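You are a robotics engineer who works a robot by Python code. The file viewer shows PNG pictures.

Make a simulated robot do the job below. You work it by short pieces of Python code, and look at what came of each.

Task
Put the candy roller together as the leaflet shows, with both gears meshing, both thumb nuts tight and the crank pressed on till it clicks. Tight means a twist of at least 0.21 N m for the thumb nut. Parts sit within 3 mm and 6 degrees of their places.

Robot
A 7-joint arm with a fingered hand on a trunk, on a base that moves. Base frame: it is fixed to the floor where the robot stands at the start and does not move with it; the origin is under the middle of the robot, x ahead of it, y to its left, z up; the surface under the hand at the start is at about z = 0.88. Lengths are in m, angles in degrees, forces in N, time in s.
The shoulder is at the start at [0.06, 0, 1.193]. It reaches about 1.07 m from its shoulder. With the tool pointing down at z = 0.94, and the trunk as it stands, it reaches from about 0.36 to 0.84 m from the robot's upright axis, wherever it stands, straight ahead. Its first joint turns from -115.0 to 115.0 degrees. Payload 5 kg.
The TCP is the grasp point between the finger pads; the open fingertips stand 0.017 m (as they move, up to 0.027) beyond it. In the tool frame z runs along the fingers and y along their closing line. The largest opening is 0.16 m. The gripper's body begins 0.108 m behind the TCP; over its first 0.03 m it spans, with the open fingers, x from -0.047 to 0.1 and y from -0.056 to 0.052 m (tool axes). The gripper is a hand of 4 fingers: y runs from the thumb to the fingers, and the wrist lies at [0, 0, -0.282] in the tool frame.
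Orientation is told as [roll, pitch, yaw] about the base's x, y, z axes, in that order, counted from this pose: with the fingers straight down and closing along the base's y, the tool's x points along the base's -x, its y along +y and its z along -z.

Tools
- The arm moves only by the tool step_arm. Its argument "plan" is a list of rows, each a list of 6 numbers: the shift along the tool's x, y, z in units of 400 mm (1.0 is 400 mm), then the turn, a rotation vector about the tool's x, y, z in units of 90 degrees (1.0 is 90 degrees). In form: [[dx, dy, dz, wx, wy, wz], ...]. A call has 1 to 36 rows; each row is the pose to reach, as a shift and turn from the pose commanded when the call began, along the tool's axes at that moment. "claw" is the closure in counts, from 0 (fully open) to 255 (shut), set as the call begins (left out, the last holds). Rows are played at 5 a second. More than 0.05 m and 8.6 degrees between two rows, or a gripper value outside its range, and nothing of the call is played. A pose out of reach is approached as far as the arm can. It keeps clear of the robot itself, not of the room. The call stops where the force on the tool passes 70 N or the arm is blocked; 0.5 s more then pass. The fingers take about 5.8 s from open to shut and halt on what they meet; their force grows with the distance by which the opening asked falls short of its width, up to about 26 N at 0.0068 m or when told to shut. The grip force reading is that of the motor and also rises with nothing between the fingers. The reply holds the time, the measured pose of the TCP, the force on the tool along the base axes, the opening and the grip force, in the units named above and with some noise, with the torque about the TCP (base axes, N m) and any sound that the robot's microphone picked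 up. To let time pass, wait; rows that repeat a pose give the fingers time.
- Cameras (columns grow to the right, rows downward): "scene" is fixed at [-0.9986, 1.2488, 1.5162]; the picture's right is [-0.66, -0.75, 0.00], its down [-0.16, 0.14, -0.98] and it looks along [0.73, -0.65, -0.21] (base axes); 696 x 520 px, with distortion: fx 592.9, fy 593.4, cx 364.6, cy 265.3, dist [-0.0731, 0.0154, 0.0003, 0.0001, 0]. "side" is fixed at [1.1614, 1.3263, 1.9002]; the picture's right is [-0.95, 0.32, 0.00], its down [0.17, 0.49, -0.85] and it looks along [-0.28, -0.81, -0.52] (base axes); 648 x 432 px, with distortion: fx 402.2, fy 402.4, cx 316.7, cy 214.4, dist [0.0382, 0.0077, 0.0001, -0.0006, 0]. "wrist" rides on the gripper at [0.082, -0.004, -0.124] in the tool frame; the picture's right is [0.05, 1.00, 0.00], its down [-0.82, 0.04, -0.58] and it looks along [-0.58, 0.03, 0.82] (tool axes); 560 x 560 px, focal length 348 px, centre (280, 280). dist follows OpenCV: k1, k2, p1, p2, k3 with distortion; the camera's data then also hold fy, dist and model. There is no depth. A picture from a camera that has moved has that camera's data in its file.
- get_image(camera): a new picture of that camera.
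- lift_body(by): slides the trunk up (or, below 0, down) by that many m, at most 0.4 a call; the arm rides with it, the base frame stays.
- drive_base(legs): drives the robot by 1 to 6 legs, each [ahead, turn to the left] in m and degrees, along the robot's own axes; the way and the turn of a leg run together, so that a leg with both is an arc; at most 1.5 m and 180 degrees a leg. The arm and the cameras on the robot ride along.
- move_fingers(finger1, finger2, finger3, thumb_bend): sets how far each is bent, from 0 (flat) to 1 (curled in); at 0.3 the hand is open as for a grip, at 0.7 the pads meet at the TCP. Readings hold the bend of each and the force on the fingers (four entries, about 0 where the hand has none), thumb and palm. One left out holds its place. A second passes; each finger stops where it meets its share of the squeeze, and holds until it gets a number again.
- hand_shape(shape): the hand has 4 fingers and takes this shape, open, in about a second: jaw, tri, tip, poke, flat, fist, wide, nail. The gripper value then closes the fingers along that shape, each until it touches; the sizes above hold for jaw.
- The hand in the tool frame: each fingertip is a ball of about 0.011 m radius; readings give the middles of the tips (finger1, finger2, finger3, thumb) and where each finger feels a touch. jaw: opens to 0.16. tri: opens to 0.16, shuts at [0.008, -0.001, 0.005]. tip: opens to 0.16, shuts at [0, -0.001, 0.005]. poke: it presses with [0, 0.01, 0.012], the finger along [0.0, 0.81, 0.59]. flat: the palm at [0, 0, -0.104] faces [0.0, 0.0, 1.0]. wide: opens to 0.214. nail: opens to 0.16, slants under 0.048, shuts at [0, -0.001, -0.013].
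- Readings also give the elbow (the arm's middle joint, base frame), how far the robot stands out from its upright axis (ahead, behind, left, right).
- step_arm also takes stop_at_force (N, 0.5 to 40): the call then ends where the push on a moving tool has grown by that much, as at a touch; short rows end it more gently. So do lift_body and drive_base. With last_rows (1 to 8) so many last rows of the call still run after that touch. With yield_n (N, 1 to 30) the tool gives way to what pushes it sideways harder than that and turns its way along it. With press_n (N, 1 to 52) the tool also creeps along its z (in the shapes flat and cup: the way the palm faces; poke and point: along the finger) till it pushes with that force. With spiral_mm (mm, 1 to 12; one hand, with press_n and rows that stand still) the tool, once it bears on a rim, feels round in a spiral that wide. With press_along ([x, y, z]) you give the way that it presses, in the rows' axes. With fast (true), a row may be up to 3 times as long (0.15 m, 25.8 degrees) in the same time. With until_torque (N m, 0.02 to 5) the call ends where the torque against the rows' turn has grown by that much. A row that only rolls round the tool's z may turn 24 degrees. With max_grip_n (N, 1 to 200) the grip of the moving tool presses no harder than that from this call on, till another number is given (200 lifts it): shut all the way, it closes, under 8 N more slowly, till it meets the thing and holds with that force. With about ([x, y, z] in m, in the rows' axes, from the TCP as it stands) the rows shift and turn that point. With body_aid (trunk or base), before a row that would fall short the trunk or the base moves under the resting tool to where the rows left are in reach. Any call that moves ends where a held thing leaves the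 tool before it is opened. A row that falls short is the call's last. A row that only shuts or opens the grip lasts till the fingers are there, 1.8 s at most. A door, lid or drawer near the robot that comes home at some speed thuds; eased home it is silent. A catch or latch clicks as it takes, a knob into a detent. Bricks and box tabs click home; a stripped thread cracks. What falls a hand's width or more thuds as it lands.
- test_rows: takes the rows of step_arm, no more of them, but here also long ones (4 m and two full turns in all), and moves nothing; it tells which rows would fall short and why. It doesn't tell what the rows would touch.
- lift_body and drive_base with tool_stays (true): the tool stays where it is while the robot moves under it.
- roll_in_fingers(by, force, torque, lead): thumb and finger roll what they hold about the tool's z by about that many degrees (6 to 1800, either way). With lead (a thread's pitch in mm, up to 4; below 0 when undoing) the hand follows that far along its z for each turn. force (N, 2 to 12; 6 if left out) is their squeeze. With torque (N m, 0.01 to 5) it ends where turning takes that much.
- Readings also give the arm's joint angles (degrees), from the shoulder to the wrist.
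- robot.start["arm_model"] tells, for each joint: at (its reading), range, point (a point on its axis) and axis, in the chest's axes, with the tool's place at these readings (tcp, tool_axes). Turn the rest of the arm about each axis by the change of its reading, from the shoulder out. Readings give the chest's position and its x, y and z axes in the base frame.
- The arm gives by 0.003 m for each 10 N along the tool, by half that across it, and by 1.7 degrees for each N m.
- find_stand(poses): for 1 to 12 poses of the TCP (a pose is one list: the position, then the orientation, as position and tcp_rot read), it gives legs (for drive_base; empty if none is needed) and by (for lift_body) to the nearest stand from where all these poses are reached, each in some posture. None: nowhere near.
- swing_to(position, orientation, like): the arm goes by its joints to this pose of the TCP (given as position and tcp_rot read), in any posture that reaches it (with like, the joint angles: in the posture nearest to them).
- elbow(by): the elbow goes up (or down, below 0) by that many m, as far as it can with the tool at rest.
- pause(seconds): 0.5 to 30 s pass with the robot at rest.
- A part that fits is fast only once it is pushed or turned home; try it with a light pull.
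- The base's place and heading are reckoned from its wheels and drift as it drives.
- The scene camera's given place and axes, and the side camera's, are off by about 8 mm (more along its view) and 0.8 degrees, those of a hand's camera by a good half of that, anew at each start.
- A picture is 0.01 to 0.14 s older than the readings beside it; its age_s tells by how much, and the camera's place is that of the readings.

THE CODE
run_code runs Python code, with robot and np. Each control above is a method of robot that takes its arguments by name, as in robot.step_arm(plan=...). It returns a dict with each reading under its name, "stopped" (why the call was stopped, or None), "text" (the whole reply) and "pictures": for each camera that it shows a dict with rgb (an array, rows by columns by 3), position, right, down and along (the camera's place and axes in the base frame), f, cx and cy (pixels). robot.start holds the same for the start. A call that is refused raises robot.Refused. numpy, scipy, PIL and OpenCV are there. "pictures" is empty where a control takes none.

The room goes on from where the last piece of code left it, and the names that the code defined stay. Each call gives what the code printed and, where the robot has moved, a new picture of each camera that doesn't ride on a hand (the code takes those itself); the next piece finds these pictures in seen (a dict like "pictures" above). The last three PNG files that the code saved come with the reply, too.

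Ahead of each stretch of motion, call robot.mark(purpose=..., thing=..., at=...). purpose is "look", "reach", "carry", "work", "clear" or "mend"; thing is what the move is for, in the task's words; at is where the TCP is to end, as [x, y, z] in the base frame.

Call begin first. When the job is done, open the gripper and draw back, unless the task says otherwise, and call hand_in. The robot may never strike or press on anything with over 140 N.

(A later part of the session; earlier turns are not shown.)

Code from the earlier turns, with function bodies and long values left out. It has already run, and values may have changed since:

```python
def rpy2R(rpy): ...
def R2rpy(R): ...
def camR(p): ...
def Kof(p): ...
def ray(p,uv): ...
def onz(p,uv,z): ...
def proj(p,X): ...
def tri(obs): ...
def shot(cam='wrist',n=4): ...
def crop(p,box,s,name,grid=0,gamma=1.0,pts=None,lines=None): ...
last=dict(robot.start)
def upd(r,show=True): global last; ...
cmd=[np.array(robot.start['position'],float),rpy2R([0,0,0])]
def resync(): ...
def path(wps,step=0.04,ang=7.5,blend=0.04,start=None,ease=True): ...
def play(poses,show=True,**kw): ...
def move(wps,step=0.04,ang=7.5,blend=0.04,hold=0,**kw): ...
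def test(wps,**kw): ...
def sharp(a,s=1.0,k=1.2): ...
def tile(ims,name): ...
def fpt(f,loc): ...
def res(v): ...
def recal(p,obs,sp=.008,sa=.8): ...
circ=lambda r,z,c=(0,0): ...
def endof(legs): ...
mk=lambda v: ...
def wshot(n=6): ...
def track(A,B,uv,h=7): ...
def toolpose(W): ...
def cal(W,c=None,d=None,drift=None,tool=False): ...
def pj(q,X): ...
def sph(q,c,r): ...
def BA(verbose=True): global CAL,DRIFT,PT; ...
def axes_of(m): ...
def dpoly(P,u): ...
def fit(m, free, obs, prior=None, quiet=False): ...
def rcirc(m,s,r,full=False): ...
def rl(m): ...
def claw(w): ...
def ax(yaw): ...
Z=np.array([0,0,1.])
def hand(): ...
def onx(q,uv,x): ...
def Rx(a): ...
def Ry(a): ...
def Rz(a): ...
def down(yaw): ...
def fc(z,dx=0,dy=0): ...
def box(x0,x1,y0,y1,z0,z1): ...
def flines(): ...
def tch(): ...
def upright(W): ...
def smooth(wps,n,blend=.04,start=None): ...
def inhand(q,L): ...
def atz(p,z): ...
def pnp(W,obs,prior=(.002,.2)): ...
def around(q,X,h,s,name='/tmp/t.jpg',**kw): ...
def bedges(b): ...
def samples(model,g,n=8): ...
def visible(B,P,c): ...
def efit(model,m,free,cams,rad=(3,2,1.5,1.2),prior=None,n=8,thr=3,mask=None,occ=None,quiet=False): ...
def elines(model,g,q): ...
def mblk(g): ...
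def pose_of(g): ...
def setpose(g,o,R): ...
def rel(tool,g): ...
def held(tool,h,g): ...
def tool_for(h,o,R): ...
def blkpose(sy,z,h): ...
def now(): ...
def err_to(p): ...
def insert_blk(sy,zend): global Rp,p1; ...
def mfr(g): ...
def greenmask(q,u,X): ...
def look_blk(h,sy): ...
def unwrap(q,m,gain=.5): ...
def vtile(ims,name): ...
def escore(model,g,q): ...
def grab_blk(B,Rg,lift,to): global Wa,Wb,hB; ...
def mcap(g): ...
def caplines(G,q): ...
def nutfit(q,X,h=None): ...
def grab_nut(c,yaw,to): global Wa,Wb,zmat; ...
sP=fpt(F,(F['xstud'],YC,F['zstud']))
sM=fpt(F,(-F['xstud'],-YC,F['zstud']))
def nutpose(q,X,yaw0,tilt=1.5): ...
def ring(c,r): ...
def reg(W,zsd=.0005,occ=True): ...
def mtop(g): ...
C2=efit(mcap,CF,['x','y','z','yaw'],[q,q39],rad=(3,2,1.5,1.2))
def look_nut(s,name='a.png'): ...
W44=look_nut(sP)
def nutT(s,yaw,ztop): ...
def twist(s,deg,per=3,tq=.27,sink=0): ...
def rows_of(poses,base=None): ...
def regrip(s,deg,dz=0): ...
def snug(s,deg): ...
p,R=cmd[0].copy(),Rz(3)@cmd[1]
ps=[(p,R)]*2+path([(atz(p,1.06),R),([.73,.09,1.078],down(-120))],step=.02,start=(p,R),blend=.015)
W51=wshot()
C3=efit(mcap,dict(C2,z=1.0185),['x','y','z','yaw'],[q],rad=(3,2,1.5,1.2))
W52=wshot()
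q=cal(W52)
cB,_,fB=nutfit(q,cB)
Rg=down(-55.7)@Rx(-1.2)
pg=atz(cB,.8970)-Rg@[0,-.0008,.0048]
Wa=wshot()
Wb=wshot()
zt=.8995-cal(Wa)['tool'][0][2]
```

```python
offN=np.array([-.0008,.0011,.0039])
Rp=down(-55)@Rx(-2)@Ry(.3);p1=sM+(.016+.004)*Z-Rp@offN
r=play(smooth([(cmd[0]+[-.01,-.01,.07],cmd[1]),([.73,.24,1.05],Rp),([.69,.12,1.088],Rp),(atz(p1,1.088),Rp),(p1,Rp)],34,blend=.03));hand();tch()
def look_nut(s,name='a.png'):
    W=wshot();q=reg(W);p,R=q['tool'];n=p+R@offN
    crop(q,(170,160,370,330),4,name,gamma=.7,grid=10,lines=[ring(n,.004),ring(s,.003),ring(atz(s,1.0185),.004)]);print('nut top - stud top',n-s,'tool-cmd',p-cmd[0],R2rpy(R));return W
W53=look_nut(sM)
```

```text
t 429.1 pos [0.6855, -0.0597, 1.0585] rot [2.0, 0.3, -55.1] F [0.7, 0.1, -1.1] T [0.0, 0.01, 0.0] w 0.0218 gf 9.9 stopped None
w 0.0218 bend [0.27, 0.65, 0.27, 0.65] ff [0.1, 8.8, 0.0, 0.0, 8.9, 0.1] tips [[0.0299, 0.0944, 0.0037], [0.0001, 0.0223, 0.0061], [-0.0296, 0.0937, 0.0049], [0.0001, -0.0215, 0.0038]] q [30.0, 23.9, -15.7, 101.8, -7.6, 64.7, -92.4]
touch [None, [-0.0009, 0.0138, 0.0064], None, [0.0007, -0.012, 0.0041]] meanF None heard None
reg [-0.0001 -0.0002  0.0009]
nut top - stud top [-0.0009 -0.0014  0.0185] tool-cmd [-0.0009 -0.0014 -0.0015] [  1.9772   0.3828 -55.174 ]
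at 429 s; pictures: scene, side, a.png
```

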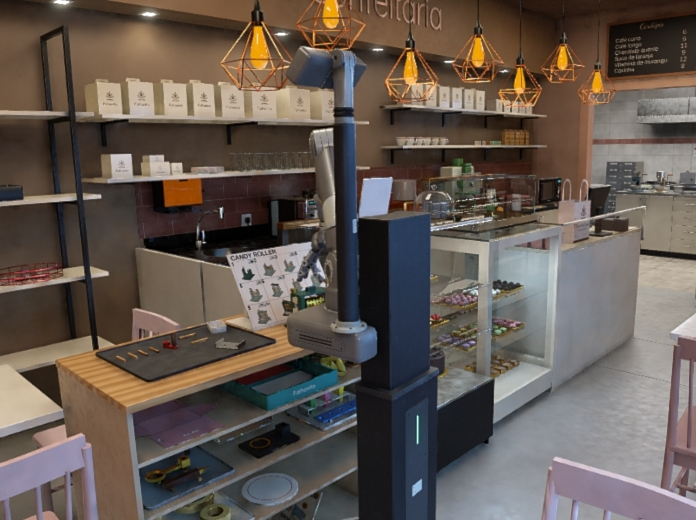

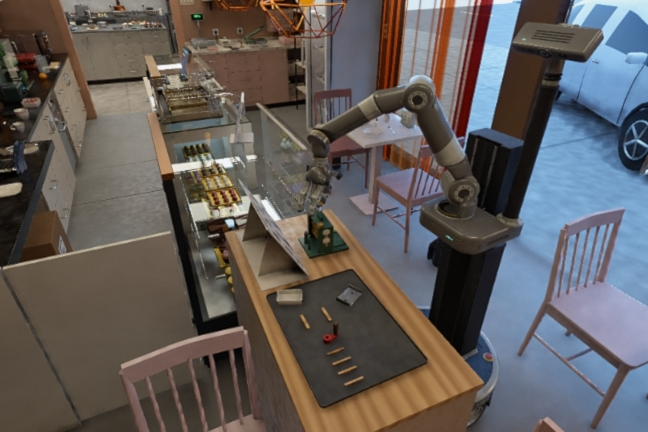

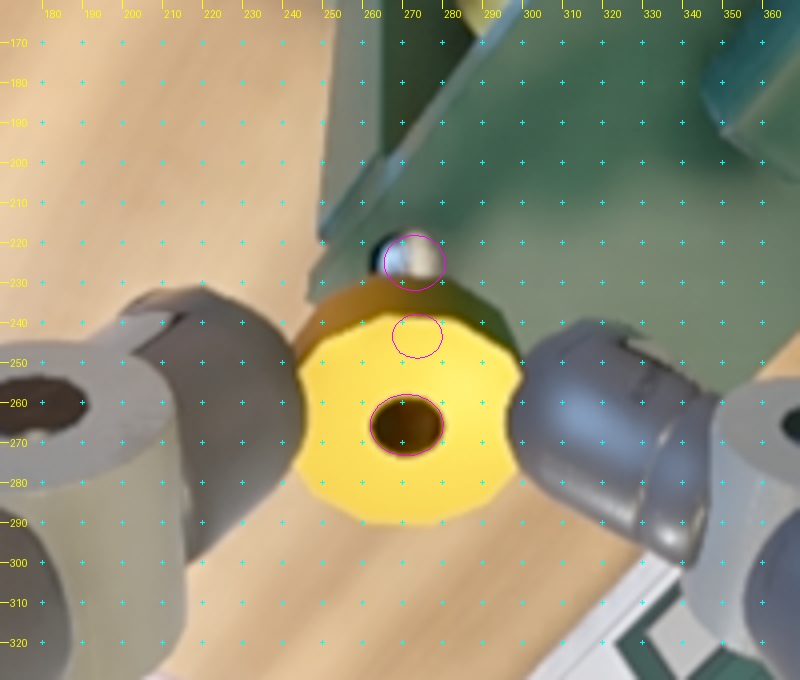

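```python
cmd[0]=cal(W53)['tool'][0].copy()
pc=p1+[-.0003,-.0002,0]
r=move([(atz(pc,cmd[0][2]-.0005),Rp),(pc-.0215*Z,Rp)],step=.002,blend=.0005,stop_at_force=2);hand();tch()
W54=look_nut(sM)
```

```text
t 432.0 pos [0.6853, -0.0562, 1.0428] rot [1.9, 0.3, -55.2] F [-0.4, -0.2, 0.2] T [0.0, -0.05, 0.03] w 0.0217 gf 9.8 stopped stopped in row 12: the force on the tool changed by as much as was asked; the commanded pose now lies on the row's line, as far along as the tool got

w 0.0217 bend [0.27, 0.65, 0.27, 0.65] ff [0.0, 9.2, 0.0, 0.0, 9.7, 0.0] tips [[0.0299, 0.0944, 0.0037], [0.0001, 0.0223, 0.0061], [-0.0296, 0.0937, 0.0049], [0.0001, -0.0215, 0.0038]] q [30.1, 25.1, -15.3, 102.8, -6.3, 62.0, -91.8]
touch [None, [-0.0009, 0.0139, 0.0061], None, [0.0012, -0.0123, 0.0042]] meanF None heard None
reg [ 0.0005 -0.0003  0.0007]
nut top - stud top [-0.0001  0.0006  0.0012] tool-cmd [ 0.0005 -0.0018  0.0001] [  1.9125   0.3054 -55.1877]
at 432 s; pictures: scene, side, a.png
```

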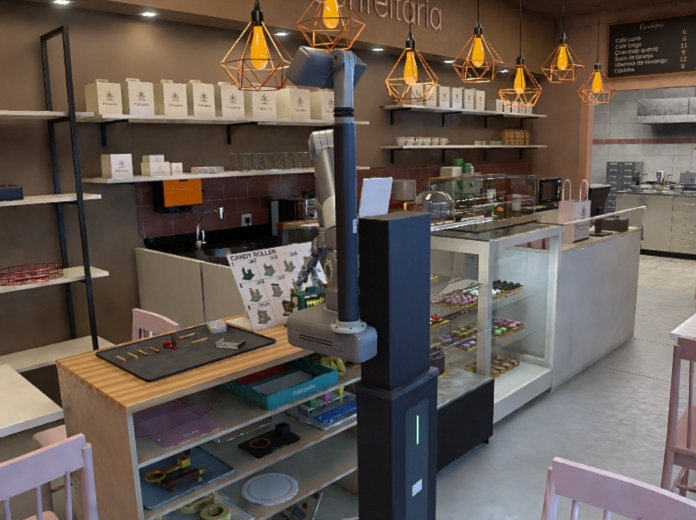

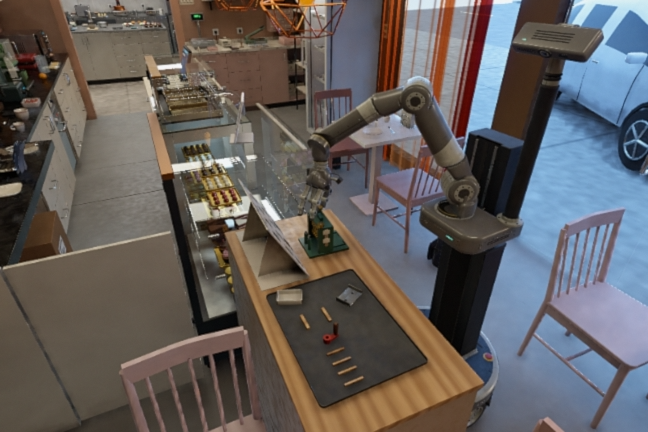

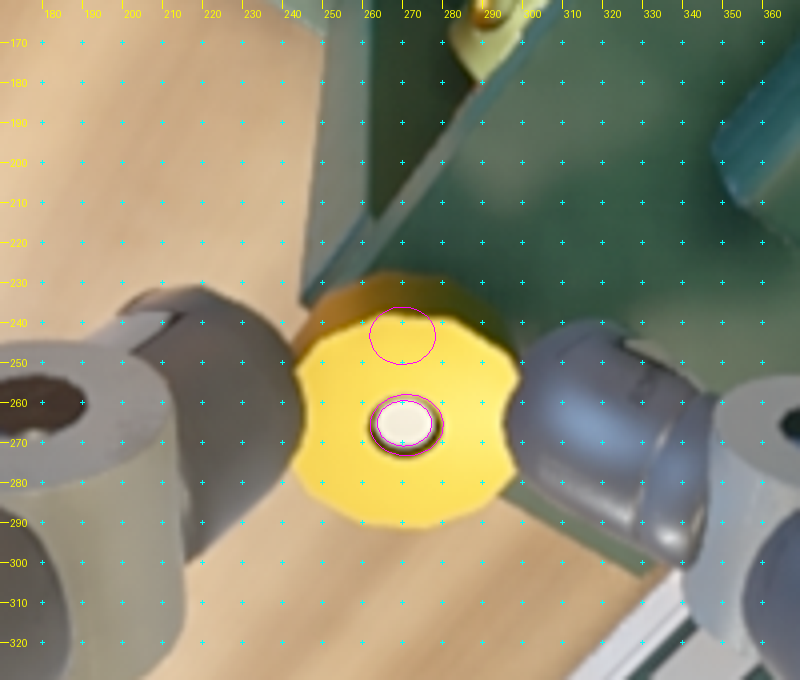

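```python
cmd[0]=cal(W54)['tool'][0]+[0,-.0003,0];cmd[1]=Rp
cM=cmd[0]+Rp@offN;print(cM-sM)
robot.mark(purpose='work',thing='thumb nut',at=list(map(float,atz(sM,1.038))))
r=twist(cM,240,per=8,tq=.15,sink=.0019)
W55=look_nut(sM)
```

```text
[-0.0001  0.0003  0.0012]
t 438.4 pos [0.6874, -0.0599, 1.0421] rot [1.8, 0.6, 64.8] F [-0.1, -3.5, 0.0] T [-0.06, -0.01, 0.0] w 0.0217 gf 9.7 stopped None
w 0.0217 bend [0.27, 0.65, 0.27, 0.65] ff [0.1, 8.3, 0.0, 0.0, 10.6, 0.0] tips [[0.0299, 0.0944, 0.0037], [0.0001, 0.0223, 0.0061], [-0.0296, 0.0937, 0.0049], [0.0001, -0.0215, 0.0038]] q [-8.3, 50.6, -73.2, 100.2, 25.4, 84.8, 112.4]
touch [None, [-0.0004, 0.0143, 0.005], None, [0.0012, -0.0115, 0.0046]] meanF None heard None
reg [0.0004 0.0009 0.    ]
nut top - stud top [-0.0002  0.0003 -0.0001] tool-cmd [-0.0001  0.0001  0.    ] [ 1.7924  0.6208 64.7255]
at 438 s; pictures: scene, side, a.png
```

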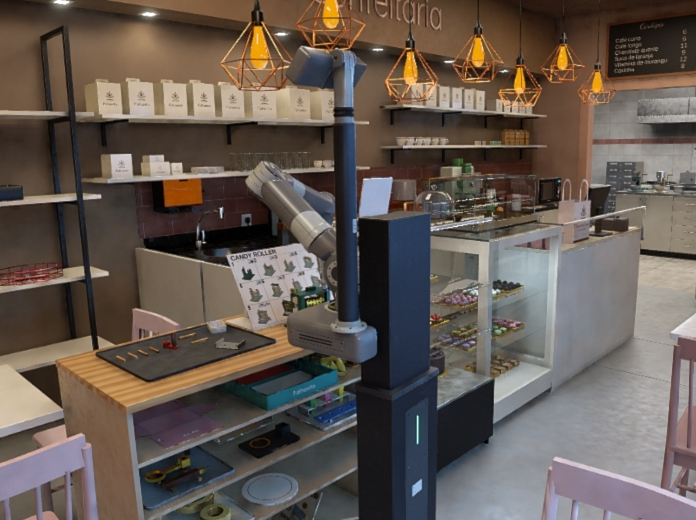

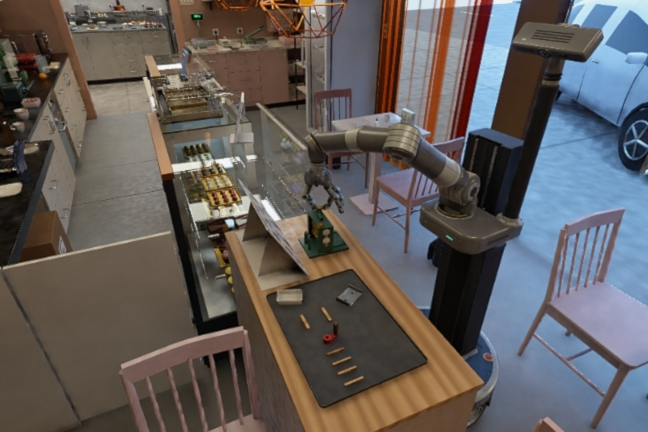

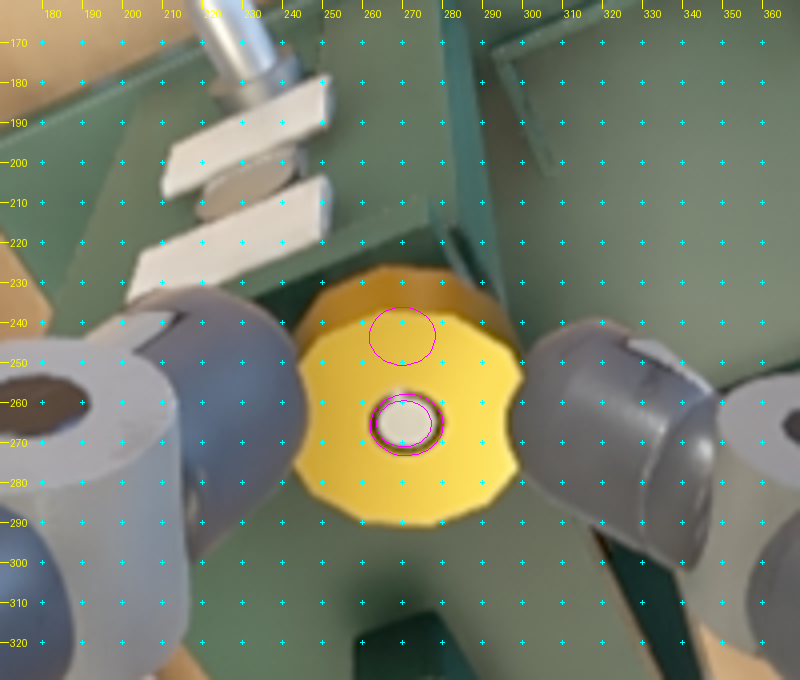

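```python
import inspect
def yawR(y): return rpy2R([0,0,y])
def back(c,z,y0,y1,per=22,g=14):
    p0,R0_=cmd[0].copy(),cmd[1].copy()
    n=int(np.ceil(abs(y1-y0)/per))+1
    w=np.r_[.5,np.ones(n-2),.5];s=np.cumsum(w)/w.sum()
    ps=[(p0,R0_),(atz(c,z),yawR(y0))]+[(atz(c,z),yawR(y0+(y1-y0)*u)) for u in s]
    r=play(ps,show=False,claw=claw(.037))
    if r['stopped']: print(r['stopped']);return r
    return play([ps[-1]],claw=255,max_grip_n=g)
def stroke(c,z,y0,y1,per=12,tq=.2):
    n=int(np.ceil(abs(y1-y0)/per))+1
    w=np.r_[.5,np.ones(n-2),.5];s=np.cumsum(w)/w.sum()
    r=play([(atz(c,z),yawR(y0+(y1-y0)*u)) for u in s],until_torque=tq);hand();tch();return r
cA=np.array([.6873,-.0584,0])
robot.mark(purpose='work',thing='thumb nut',at=[.6873,-.0584,1.040])
r=back(cA,1.0405,-295,-55);hand();tch()
r=stroke(cA,1.0405,-55,-295)
if not r['stopped']:
    r=back(cA,1.040,-295,-55);hand();tch()
    r=stroke(cA,1.040,-55,-295)
W=look_nut(sM)
```

```text
t 444.3 pos [0.6877, -0.0573, 1.0405] rot [0.3, 0.1, -55.1] F [-2.0, -0.4, -0.3] T [0.01, -0.03, -0.04] w 0.0221 gf 14.0 stopped None
w 0.0221 bend [0.14, 0.65, 0.13, 0.64] ff [0.0, 11.7, 0.0, 0.0, 12.4, 0.0] tips [[0.0302, 0.1116, -0.0054], [0.0003, 0.0211, 0.0059], [-0.0306, 0.1108, -0.0034], [0.0002, -0.0226, 0.0041]] q [30.8, 25.5, -13.4, 102.4, -9.1, 61.8, -88.9]
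touch [None, [0.0018, 0.0123, 0.0062], None, [-0.0024, -0.0141, 0.0042]] meanF [-0.36, -0.06, 0.16] heard None
t 448.9 pos [0.6865, -0.0565, 1.04] rot [-0.2, 0.2, 64.5] F [0.3, -4.1, -1.2] T [-0.01, 0.01, 0.04] w 0.0217 gf 14.1 stopped None
w 0.0217 bend [0.27, 0.65, 0.27, 0.65] ff [0.1, 11.2, 0.0, 0.0, 13.6, 0.1] tips [[0.0297, 0.0937, 0.0042], [0.0003, 0.0211, 0.0059], [-0.0307, 0.0951, 0.0041], [0.0002, -0.0226, 0.0041]] q [-9.1, 49.4, -73.0, 102.4, 27.5, 81.6, 112.9]
touch [None, [0.0012, 0.0139, 0.0057], None, [-0.0011, -0.0134, 0.0037]] meanF None heard None
t 454.9 pos [0.6873, -0.0575, 1.0402] rot [0.0, -0.1, -55.0] F [-0.2, -0.2, 0.0] T [0.02, -0.01, -0.02] w 0.0254 gf 13.8 stopped None
w 0.0254 bend [0.16, 0.65, 0.16, 0.63] ff [0.0, 11.1, 0.0, 0.1, 11.1, 0.0] tips [[0.0304, 0.109, -0.0029], [0.0006, 0.0216, 0.0061], [-0.0295, 0.1089, -0.0029], [0.0005, -0.0247, 0.0035]] q [31.1, 25.5, -12.8, 102.5, -9.8, 61.6, -88.2]
touch [None, [-0.0015, 0.0129, 0.0058], None, [-0.0011, -0.0151, 0.003]] meanF [0.12, 0.16, 0.22] heard None
t 459.4 pos [0.6871, -0.0596, 1.0383] rot [-0.2, 0.1, 64.5] F [-1.7, -1.7, -0.4] T [0.0, 0.05, 0.02] w 0.0247 gf 14.3 stopped None
w 0.0247 bend [0.26, 0.65, 0.27, 0.63] ff [0.0, 11.9, 0.1, 0.1, 11.0, 0.1] tips [[0.0299, 0.0952, 0.005], [0.0006, 0.0216, 0.0061], [-0.0298, 0.0953, 0.0038], [-0.0001, -0.0239, 0.0033]] q [-8.5, 48.4, -71.8, 102.5, 27.0, 80.6, 113.6]
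touch [None, [0.0011, 0.0137, 0.0059], None, [-0.002, -0.014, 0.0031]] meanF None heard None
reg [-0.  0.  0.]
nut top - stud top [-0.0011  0.0004 -0.0029] tool-cmd [-0.0004 -0.0009 -0.0011] [-0.13    0.0641 64.4159]
at 459 s; pictures: scene, side, a.png
```

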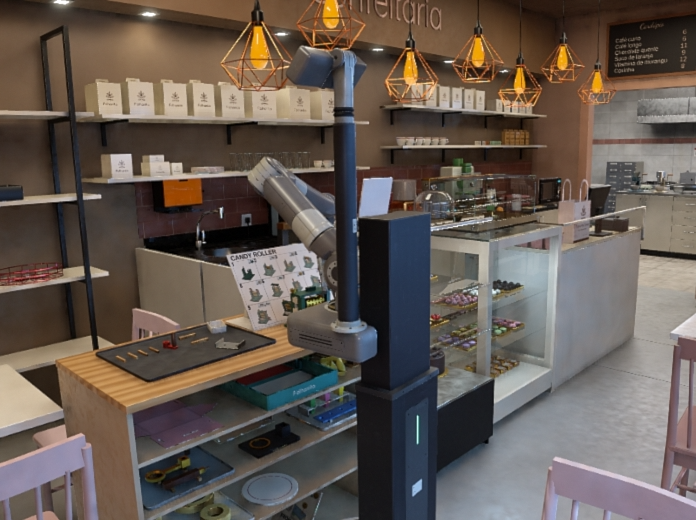

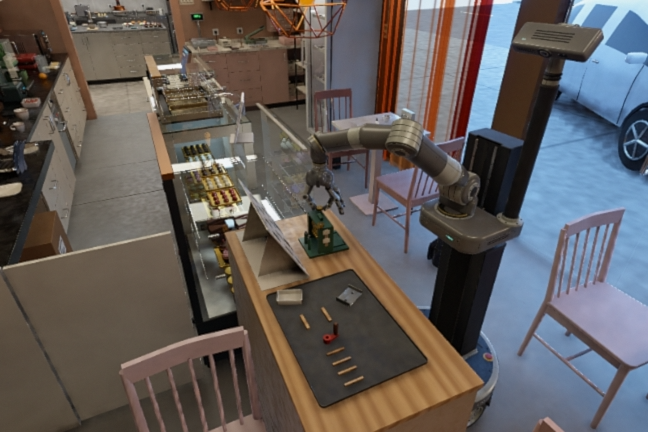

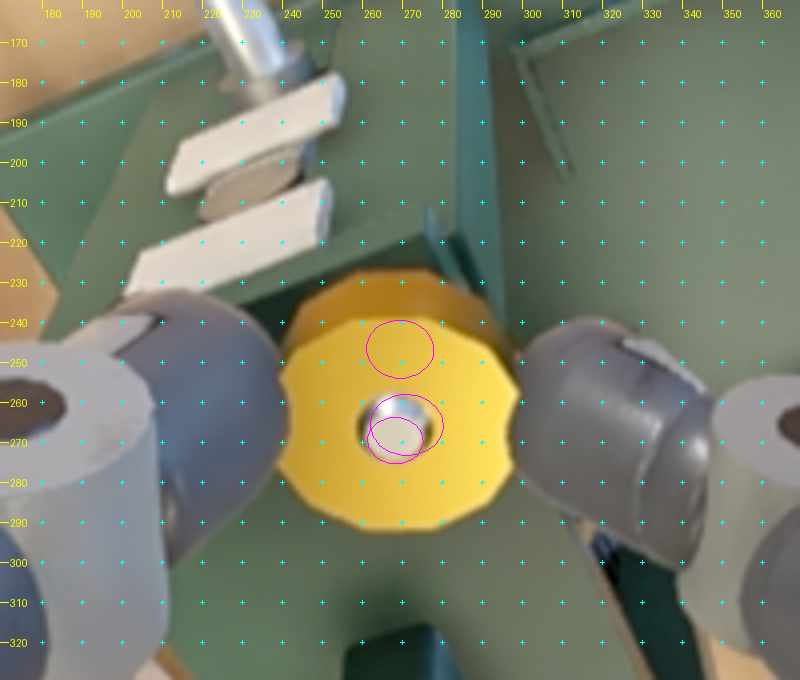

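```python
robot.mark(purpose='work',thing='thumb nut',at=[.6873,-.0584,1.0393])
for z in (1.0395,1.0392):
    r=back(cA,z,-295,-55);hand();tch()
    if r['stopped']:break
    r=stroke(cA,z,-55,-295,per=10,tq=.18)
    if r['stopped']:break
W=look_nut(sM)
```

```text
t 465.6 pos [0.6872, -0.0578, 1.0382] rot [0.2, 0.0, -55.2] F [0.0, 0.0, 0.6] T [0.04, 0.0, 0.02] w 0.0231 gf 14.2 stopped None
w 0.0231 bend [0.26, 0.65, 0.2, 0.64] ff [0.1, 11.2, 0.0, 0.0, 11.6, 0.0] tips [[0.03, 0.0953, 0.0058], [0.0005, 0.0199, 0.0056], [-0.0298, 0.1029, 0.001], [0.0004, -0.0239, 0.0047]] q [30.6, 25.6, -13.4, 102.5, -9.2, 61.6, -88.6]
touch [None, [-0.0005, 0.0135, 0.005], None, [0.0016, -0.0146, 0.0036]] meanF [-0.21, 0.0, -0.03] heard None
t 471.0 pos [0.687, -0.0579, 1.0378] rot [0.0, -0.1, 64.9] F [0.4, -3.4, -0.7] T [0.01, 0.0, 0.04] w 0.0218 gf 13.8 stopped None
w 0.0218 bend [0.27, 0.65, 0.21, 0.64] ff [0.1, 10.8, 0.1, 0.0, 11.8, 0.0] tips [[0.03, 0.0953, 0.0058], [-0.0006, 0.0212, 0.0062], [-0.0299, 0.1006, 0.002], [-0.0001, -0.0231, 0.0045]] q [-8.3, 48.0, -71.3, 102.4, 26.6, 80.2, 114.0]
touch [None, [-0.001, 0.0121, 0.006], None, [0.0017, -0.0141, 0.0036]] meanF None heard None
t 477.0 pos [0.6865, -0.0573, 1.0389] rot [0.1, -0.2, -55.4] F [1.0, 1.0, -0.9] T [0.0, -0.03, -0.06] w 0.0224 gf 13.6 stopped None
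w 0.0224 bend [0.14, 0.65, 0.14, 0.64] ff [0.0, 13.1, 0.1, 0.0, 11.8, 0.0] tips [[0.0292, 0.1105, -0.0032], [0.0005, 0.0198, 0.0061], [-0.0294, 0.1101, -0.0038], [0.0005, -0.0231, 0.0031]] q [31.1, 25.5, -12.8, 102.5, -9.5, 61.4, -88.0]
touch [None, [0.001, 0.0129, 0.0063], None, [-0.001, -0.0133, 0.0038]] meanF [0.22, 0.25, -0.02] heard None
t 482.4 pos [0.6868, -0.0573, 1.0383] rot [-0.1, 0.0, 64.8] F [0.2, -3.6, -0.7] T [-0.01, 0.01, 0.04] w 0.0228 gf 14.2 stopped None
w 0.0228 bend [0.26, 0.65, 0.26, 0.64] ff [0.1, 11.3, 0.0, 0.0, 13.3, 0.1] tips [[0.0302, 0.0955, 0.0048], [0.0005, 0.0198, 0.0061], [-0.0301, 0.0949, 0.0051], [0.0005, -0.0231, 0.0031]] q [-8.6, 48.1, -71.7, 102.5, 26.8, 80.4, 113.7]
touch [None, [-0.0002, 0.0117, 0.0061], None, [-0.0012, -0.013, 0.0043]] meanF None heard None
reg [ 0.0002  0.0002 -0.    ]
nut top - stud top [-0.001   0.0017 -0.0039] tool-cmd [-0.0003  0.0004 -0.0013] [-0.1046  0.0972 64.7083]
at 482 s; pictures: scene, side, a.png
```

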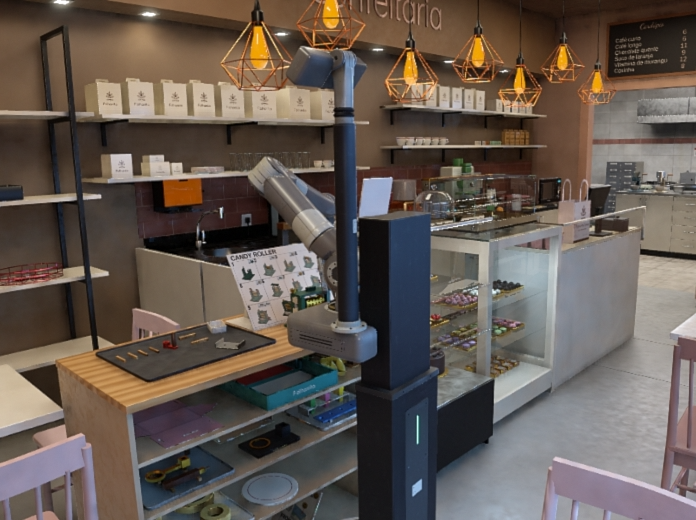

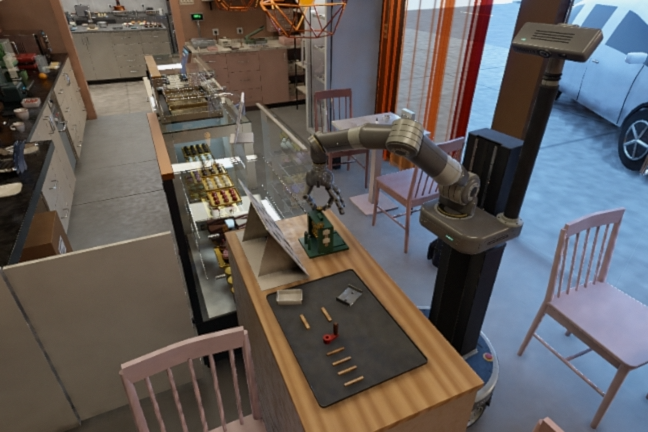

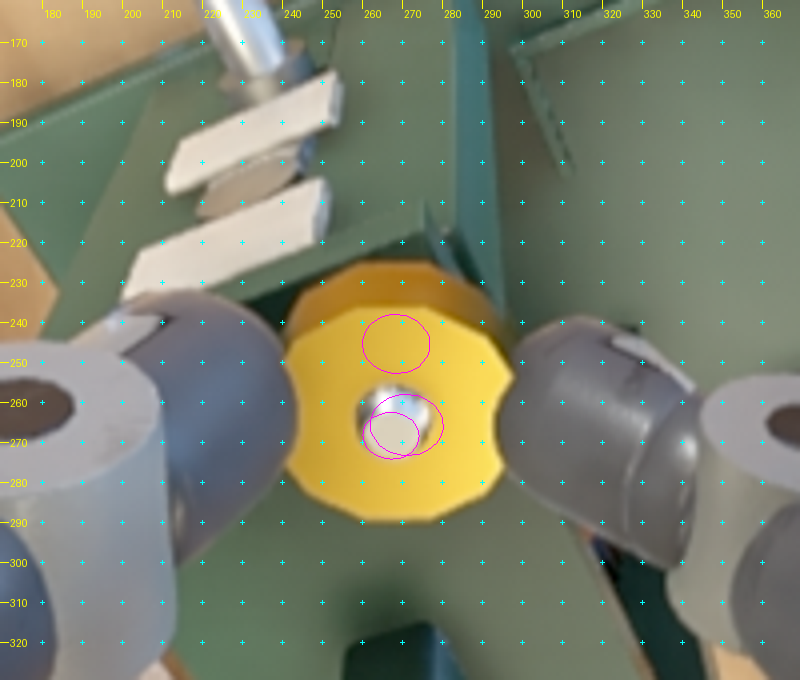

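```python
robot.mark(purpose='work',thing='thumb nut',at=[.6873,-.0584,1.039])
r=back(cA,1.039,-295,-55,g=20);hand();tch()
if not r['stopped']: r=stroke(cA,1.039,-55,-295,per=8,tq=.2)
W=look_nut(sM)
```

```text
t 488.4 pos [0.6878, -0.0561, 1.038] rot [0.1, 0.1, -55.3] F [-0.2, 2.1, -0.5] T [0.01, -0.02, -0.04] w 0.0222 gf 20.0 stopped None
w 0.0222 bend [0.16, 0.65, 0.16, 0.64] ff [0.1, 18.2, 0.1, 0.0, 16.7, 0.0] tips [[0.0301, 0.1091, -0.003], [-0.0001, 0.0203, 0.0058], [-0.0306, 0.1093, -0.0029], [0.0001, -0.0245, 0.0043]] q [31.8, 25.6, -11.9, 102.3, -10.1, 62.0, -87.8]
touch [None, [-0.0003, 0.0131, 0.0059], None, [-0.0025, -0.0155, 0.004]] meanF [0.08, 0.5, 0.19] heard None
t 495.0 pos [0.6875, -0.0572, 1.0384] rot [0.0, 0.2, 64.8] F [-2.3, -1.9, 0.1] T [0.01, 0.05, 0.01] w 0.0211 gf 19.7 stopped None
w 0.0211 bend [0.27, 0.65, 0.27, 0.64] ff [0.0, 17.5, 0.0, 0.0, 16.7, 0.0] tips [[0.0302, 0.0951, 0.0055], [-0.0001, 0.0203, 0.0058], [-0.0298, 0.0949, 0.0051], [0.0001, -0.0234, 0.0034]] q [-8.3, 47.6, -71.0, 102.4, 26.2, 80.0, 114.4]
touch [None, [0.0011, 0.0137, 0.0058], None, [-0.0011, -0.0135, 0.005]] meanF None heard None
reg [ 0.      0.0004 -0.    ]
nut top - stud top [-0.0008  0.0022 -0.0039] tool-cmd [-0.      0.0009 -0.0011] [-0.013   0.1573 64.6772]
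at 495 s; pictures: scene, side, a.png
```

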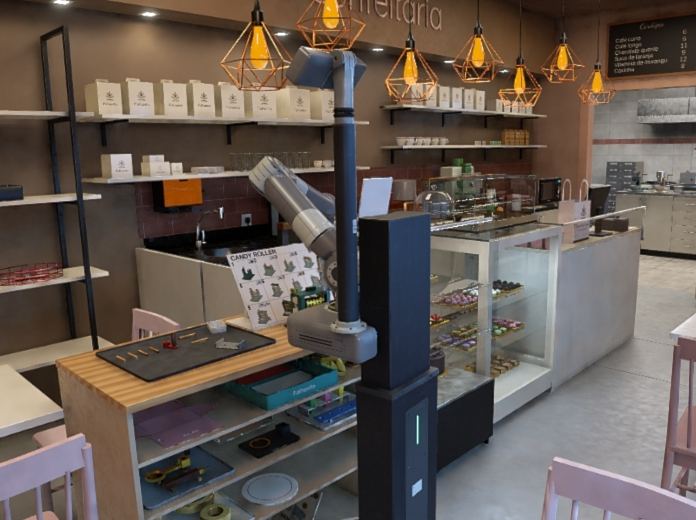

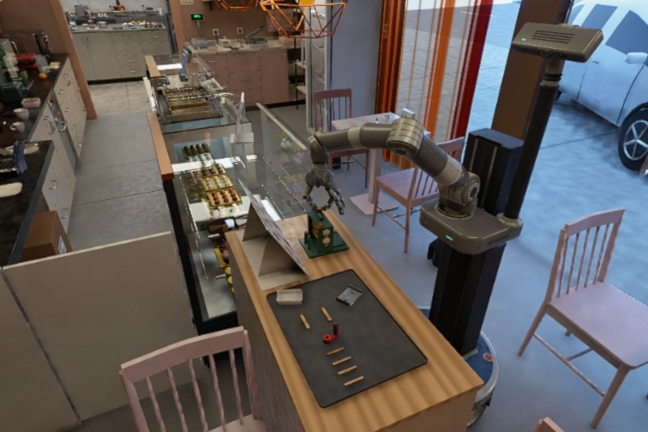

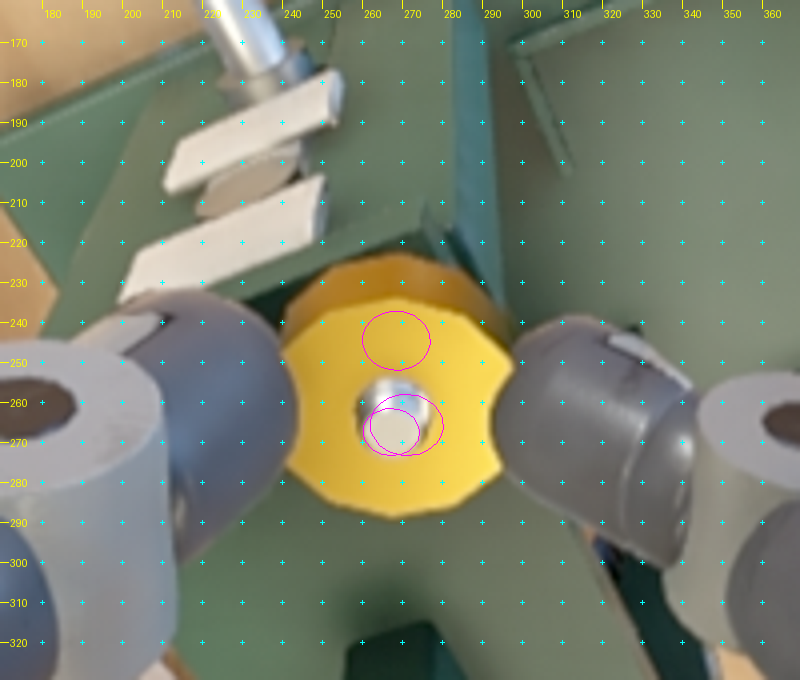

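```python
robot.mark(purpose='work',thing='thumb nut',at=[.6873,-.0584,1.038])
r=back(cA,1.038,-295,-55,g=20);hand();tch()
if not r['stopped']: r=stroke(cA,1.038,-55,-175,per=4,tq=.27)
print(r['text'].split('time_s')[0])
W=look_nut(sM)
```

```text
t 500.5 pos [0.6879, -0.0569, 1.038] rot [0.2, -0.2, -55.0] F [-1.2, 1.1, -0.8] T [0.02, 0.02, -0.02] w 0.0236 gf 9.2 stopped None
w 0.0236 bend [0.12, 0.65, 0.12, 0.64] ff [0.0, 8.6, 0.0, 0.0, 8.2, 0.0] tips [[0.0302, 0.1127, -0.0055], [0.0002, 0.021, 0.0059], [-0.0303, 0.1131, -0.0053], [0.0, -0.0248, 0.0044]] q [32.4, 25.4, -11.3, 102.7, -10.1, 61.2, -87.8]
touch [None, [-0.0014, 0.0127, 0.0056], None, [-0.0024, -0.0144, 0.0044]] meanF [0.31, 0.39, 0.36] heard None
t 508.5 pos [0.6876, -0.058, 1.0373] rot [0.0, 0.1, -169.9] F [1.5, -2.7, 0.9] T [0.02, 0.0, 0.16] w 0.0236 gf 19.6 stopped stopped in row 30: the torque grew by the amount asked; the commanded pose is now the measured one

w 0.0236 bend [0.27, 0.65, 0.27, 0.64] ff [0.0, 19.5, 0.0, 0.0, 16.1, 0.0] tips [[0.0298, 0.095, 0.0042], [-0.0003, 0.0201, 0.0065], [-0.0301, 0.0952, 0.005], [0.0002, -0.0227, 0.003]] q [11.4, 30.0, -38.5, 102.4, 4.8, 64.8, 13.3]
touch [None, [-0.0005, 0.0133, 0.0062], None, [0.0008, -0.0128, 0.0048]] meanF None heard None

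reg [-0.0004 -0.0001  0.0001]
nut top - stud top [-0.0012 -0.0013 -0.0045] tool-cmd [-0.0008 -0.0006 -0.    ] [  -0.0663    0.184  -169.9167]
at 509 s; pictures: scene, side, a.png
```

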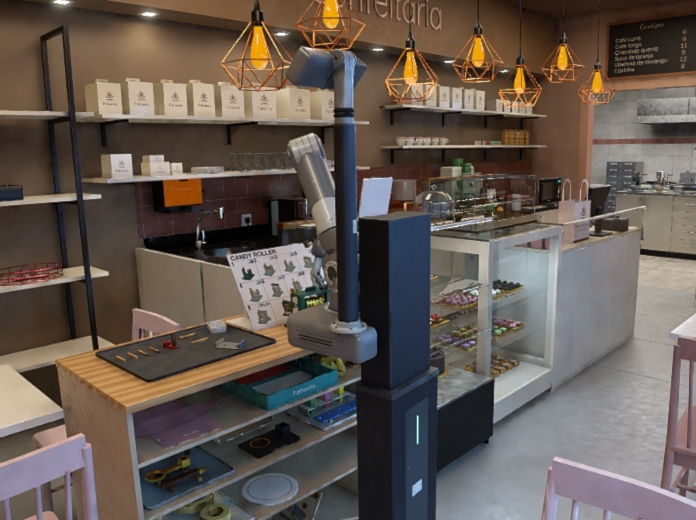

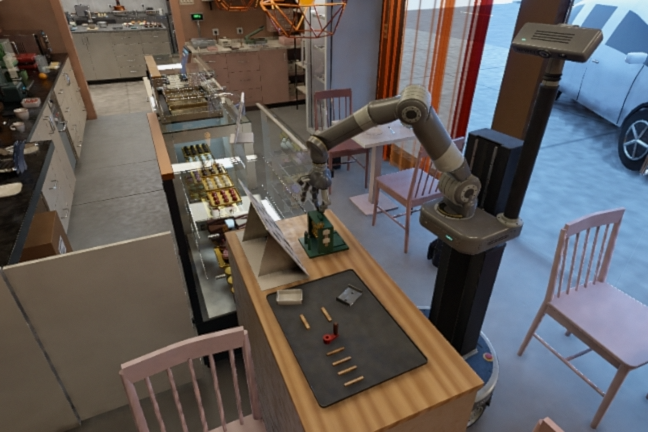

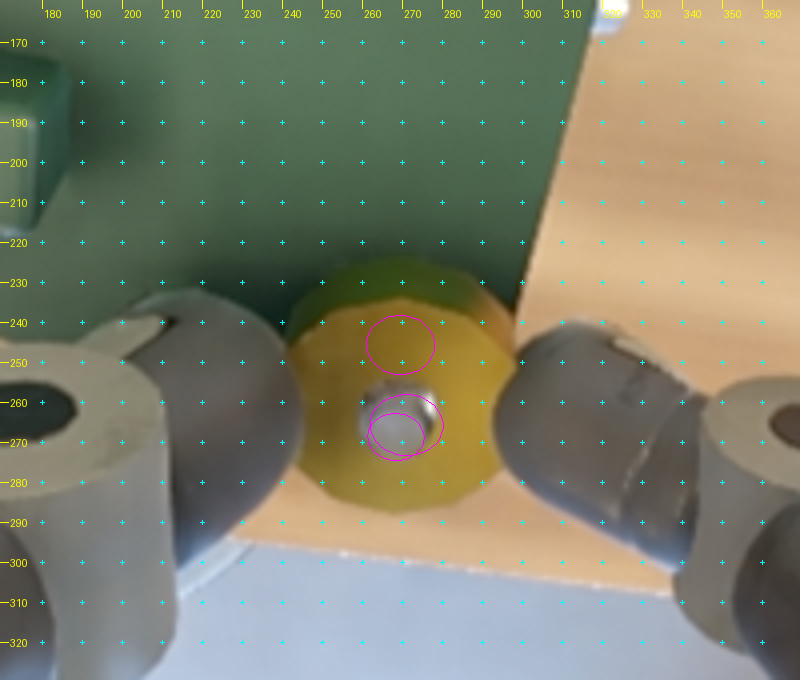

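```python
robot.mark(purpose='work',thing='thumb nut',at=[.6873,-.0584,1.038])
t=snug(sM,4);print(t)
print(last['text'])
W=wshot();crop(W,(0,0,560,560),2,'a.png',grid=40)
```

```text
t 509.4 pos [0.6876, -0.0581, 1.0374] rot [0.0, 0.2, -173.8] F [1.2, 0.6, -0.9] T [0.02, -0.02, 0.28] w 0.0236 gf 20.0 stopped None
touch [None, [-0.0005, 0.0124, 0.0062], None, [0.0018, -0.0132, 0.0051]] meanF None heard None
[0.28, 0.3] ['mean force: [0.35, -0.38, -0.04]']
0.29000000000000004
time_s: 509.9
position: [0.6876, -0.0581, 1.0374]
tcp_rot: [0.0, 0.2, -173.8]
ft_force: [0.1, -0.2, 0.8]
mean force: [0.35, -0.38, -0.04]
ft_torque: [0.02, -0.02, 0.3]
grip_width: 0.0236
finger_force: 20.1
shape: tip
bend: [0.27, 0.65, 0.27, 0.64]
finger forces: [0.0, 19.7, 0.0, 0.0, 19.1, 0.1]
fingertips: [[0.0298, 0.095, 0.0042], [-0.0003, 0.0201, 0.0065], [-0.0301, 0.0952, 0.005], [0.0002, -0.0227, 0.003]]
touch: [-, [-0.001, 0.0131, 0.006], -, [0.0016, -0.0143, 0.0059]]
joint angles: [10.8, 30.3, -39.4, 102.4, 5.4, 64.9, 16.6]
elbow: [0.4497, 0.1944, 1.5107]
trunk travel left (down, up): [-0.803, 0.187]
robot x, y, heading: [0.1695, 0.2116, 10.1]
stands out: [0.569, 0.302, 0.345, 0.466]
chest position: [0.1692, 0.2107, 1.1931]
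chest axes: [[0.9843, 0.1763, -0.0002], [-0.1763, 0.9843, 0.0001], [0.0002, -0.0001, 1.0]]
at 510 s; pictures: scene, side, a.png
```

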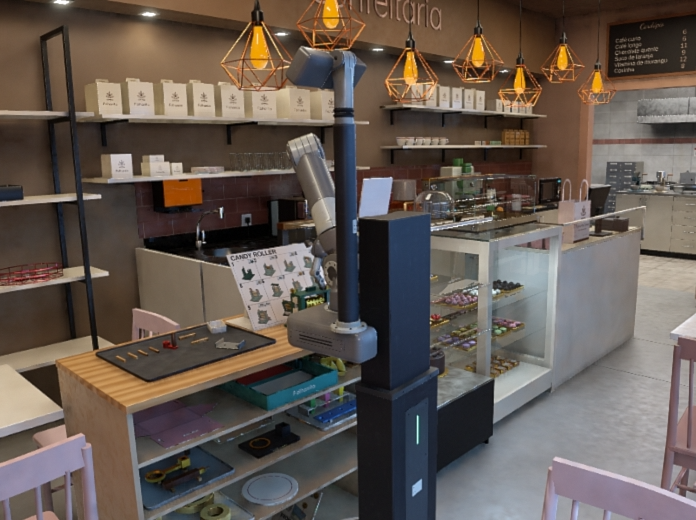

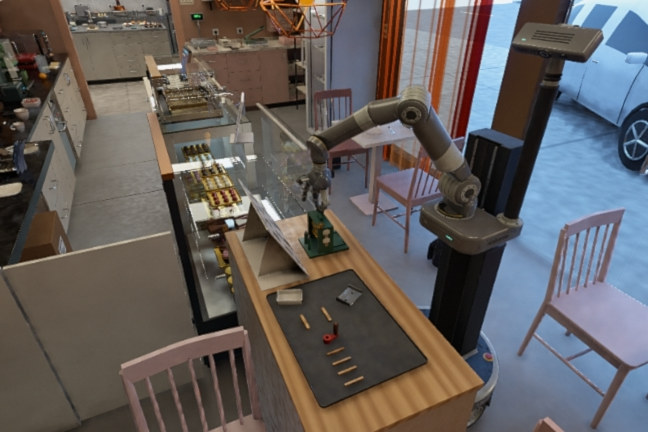

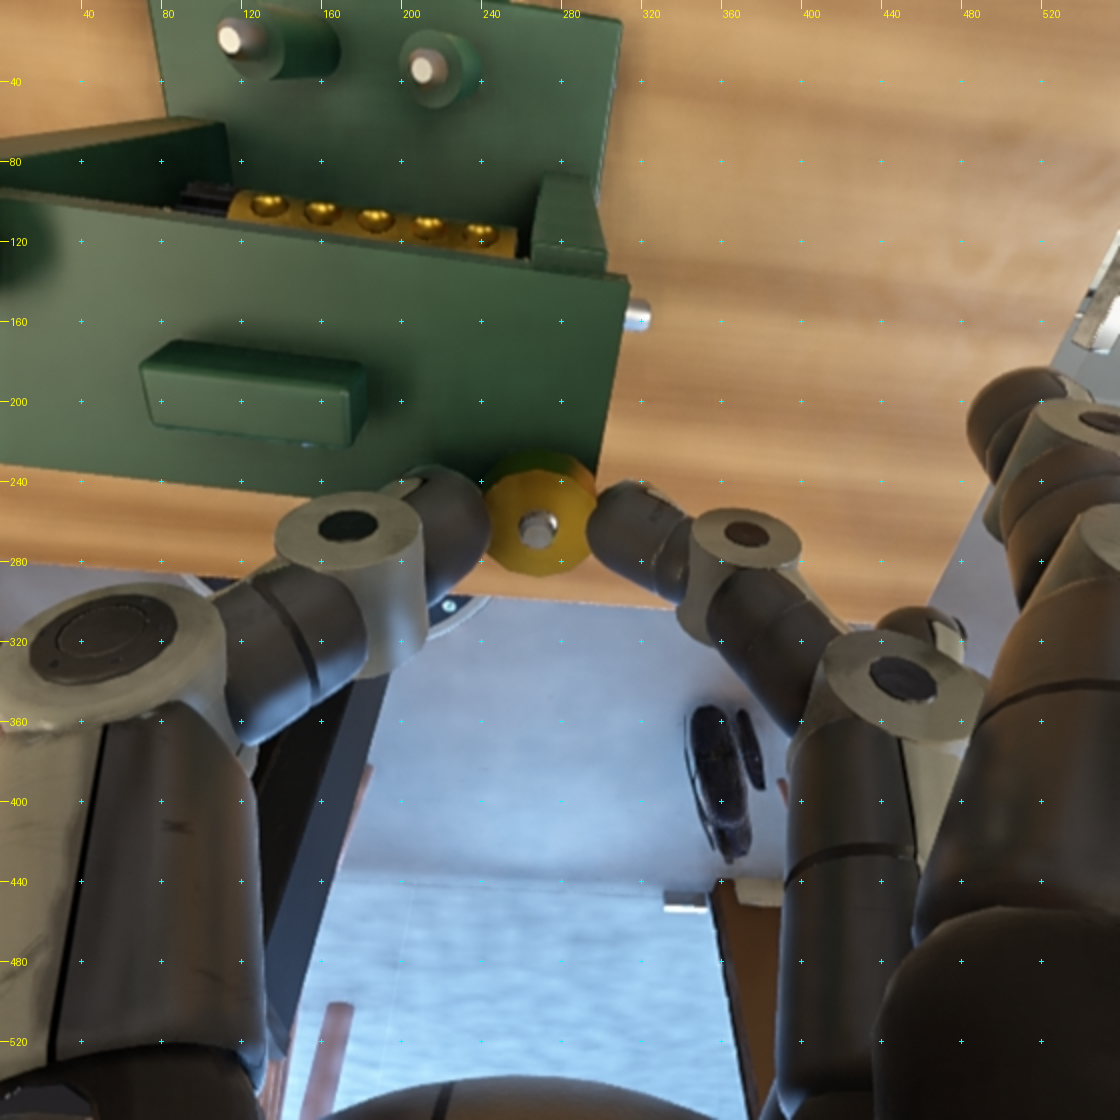

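```python
Ws={k:v for k,v in globals().items() if k[0]=='W' and k[1:].isdigit()}
W56=W
def views(X,names=None,m=30):
    out=[]
    for k in sorted(Ws,key=lambda k:int(k[1:])):
        q=cal(Ws[k]);d=np.array(X)-q['position']
        if d@q['along']<=0: continue
        u=proj(q,X)[0]
        if (u>m).all() and (u<560-m).all(): out.append((k,u.round(),round(float(np.linalg.norm(d)),3),np.round(d/np.linalg.norm(d),2)))
    return out
Xc=np.array([.84,.49,.91])
for v in views(Xc): print(v)
ims=[around(cal(Ws[k]),Xc,50,5,gamma=.7) for k in('W52','W5','W6')];tile(ims,'a.png')
ims=[around(cal(Ws[k]),Xc,50,5,gamma=.7) for k in('W14','W40','W7')];tile(ims,'b.png')
```

```text
('W0', array([320., 334.]), 0.637, array([ 0.69,  0.15, -0.7 ]))
('W5', array([450., 188.]), 0.289, array([-0.3 , -0.45, -0.84]))
('W10', array([157., 486.]), 0.637, array([ 0.21,  0.9 , -0.38]))
('W13', array([165., 455.]), 0.655, array([ 0.2 ,  0.88, -0.44]))
('W23', array([403., 230.]), 0.221, array([-0.39, -0.43, -0.81]))
('W31', array([ 81., 426.]), 0.333, array([ 0.66, -0.58, -0.48]))
('W36', array([432., 203.]), 0.204, array([ 0.31,  0.47, -0.83]))
('W40', array([171., 451.]), 0.342, array([ 0.84, -0.31, -0.44]))
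('W41', array([493., 427.]), 0.569, array([ 0.33,  0.83, -0.46]))
('W42', array([494., 437.]), 0.561, array([ 0.33,  0.84, -0.43]))
('W43', array([496., 439.]), 0.559, array([ 0.33,  0.84, -0.42]))
('W44', array([223., 466.]), 0.582, array([ 0.22,  0.88, -0.42]))
('W45', array([245., 481.]), 0.575, array([ 0.23,  0.89, -0.4 ]))
('W52', array([135.,  90.]), 0.169, array([-0.19, -0.28, -0.94]))
('W55', array([314., 505.]), 0.7, array([ 0.26,  0.89, -0.37]))
at 510 s; pictures: a.png, b.png
```

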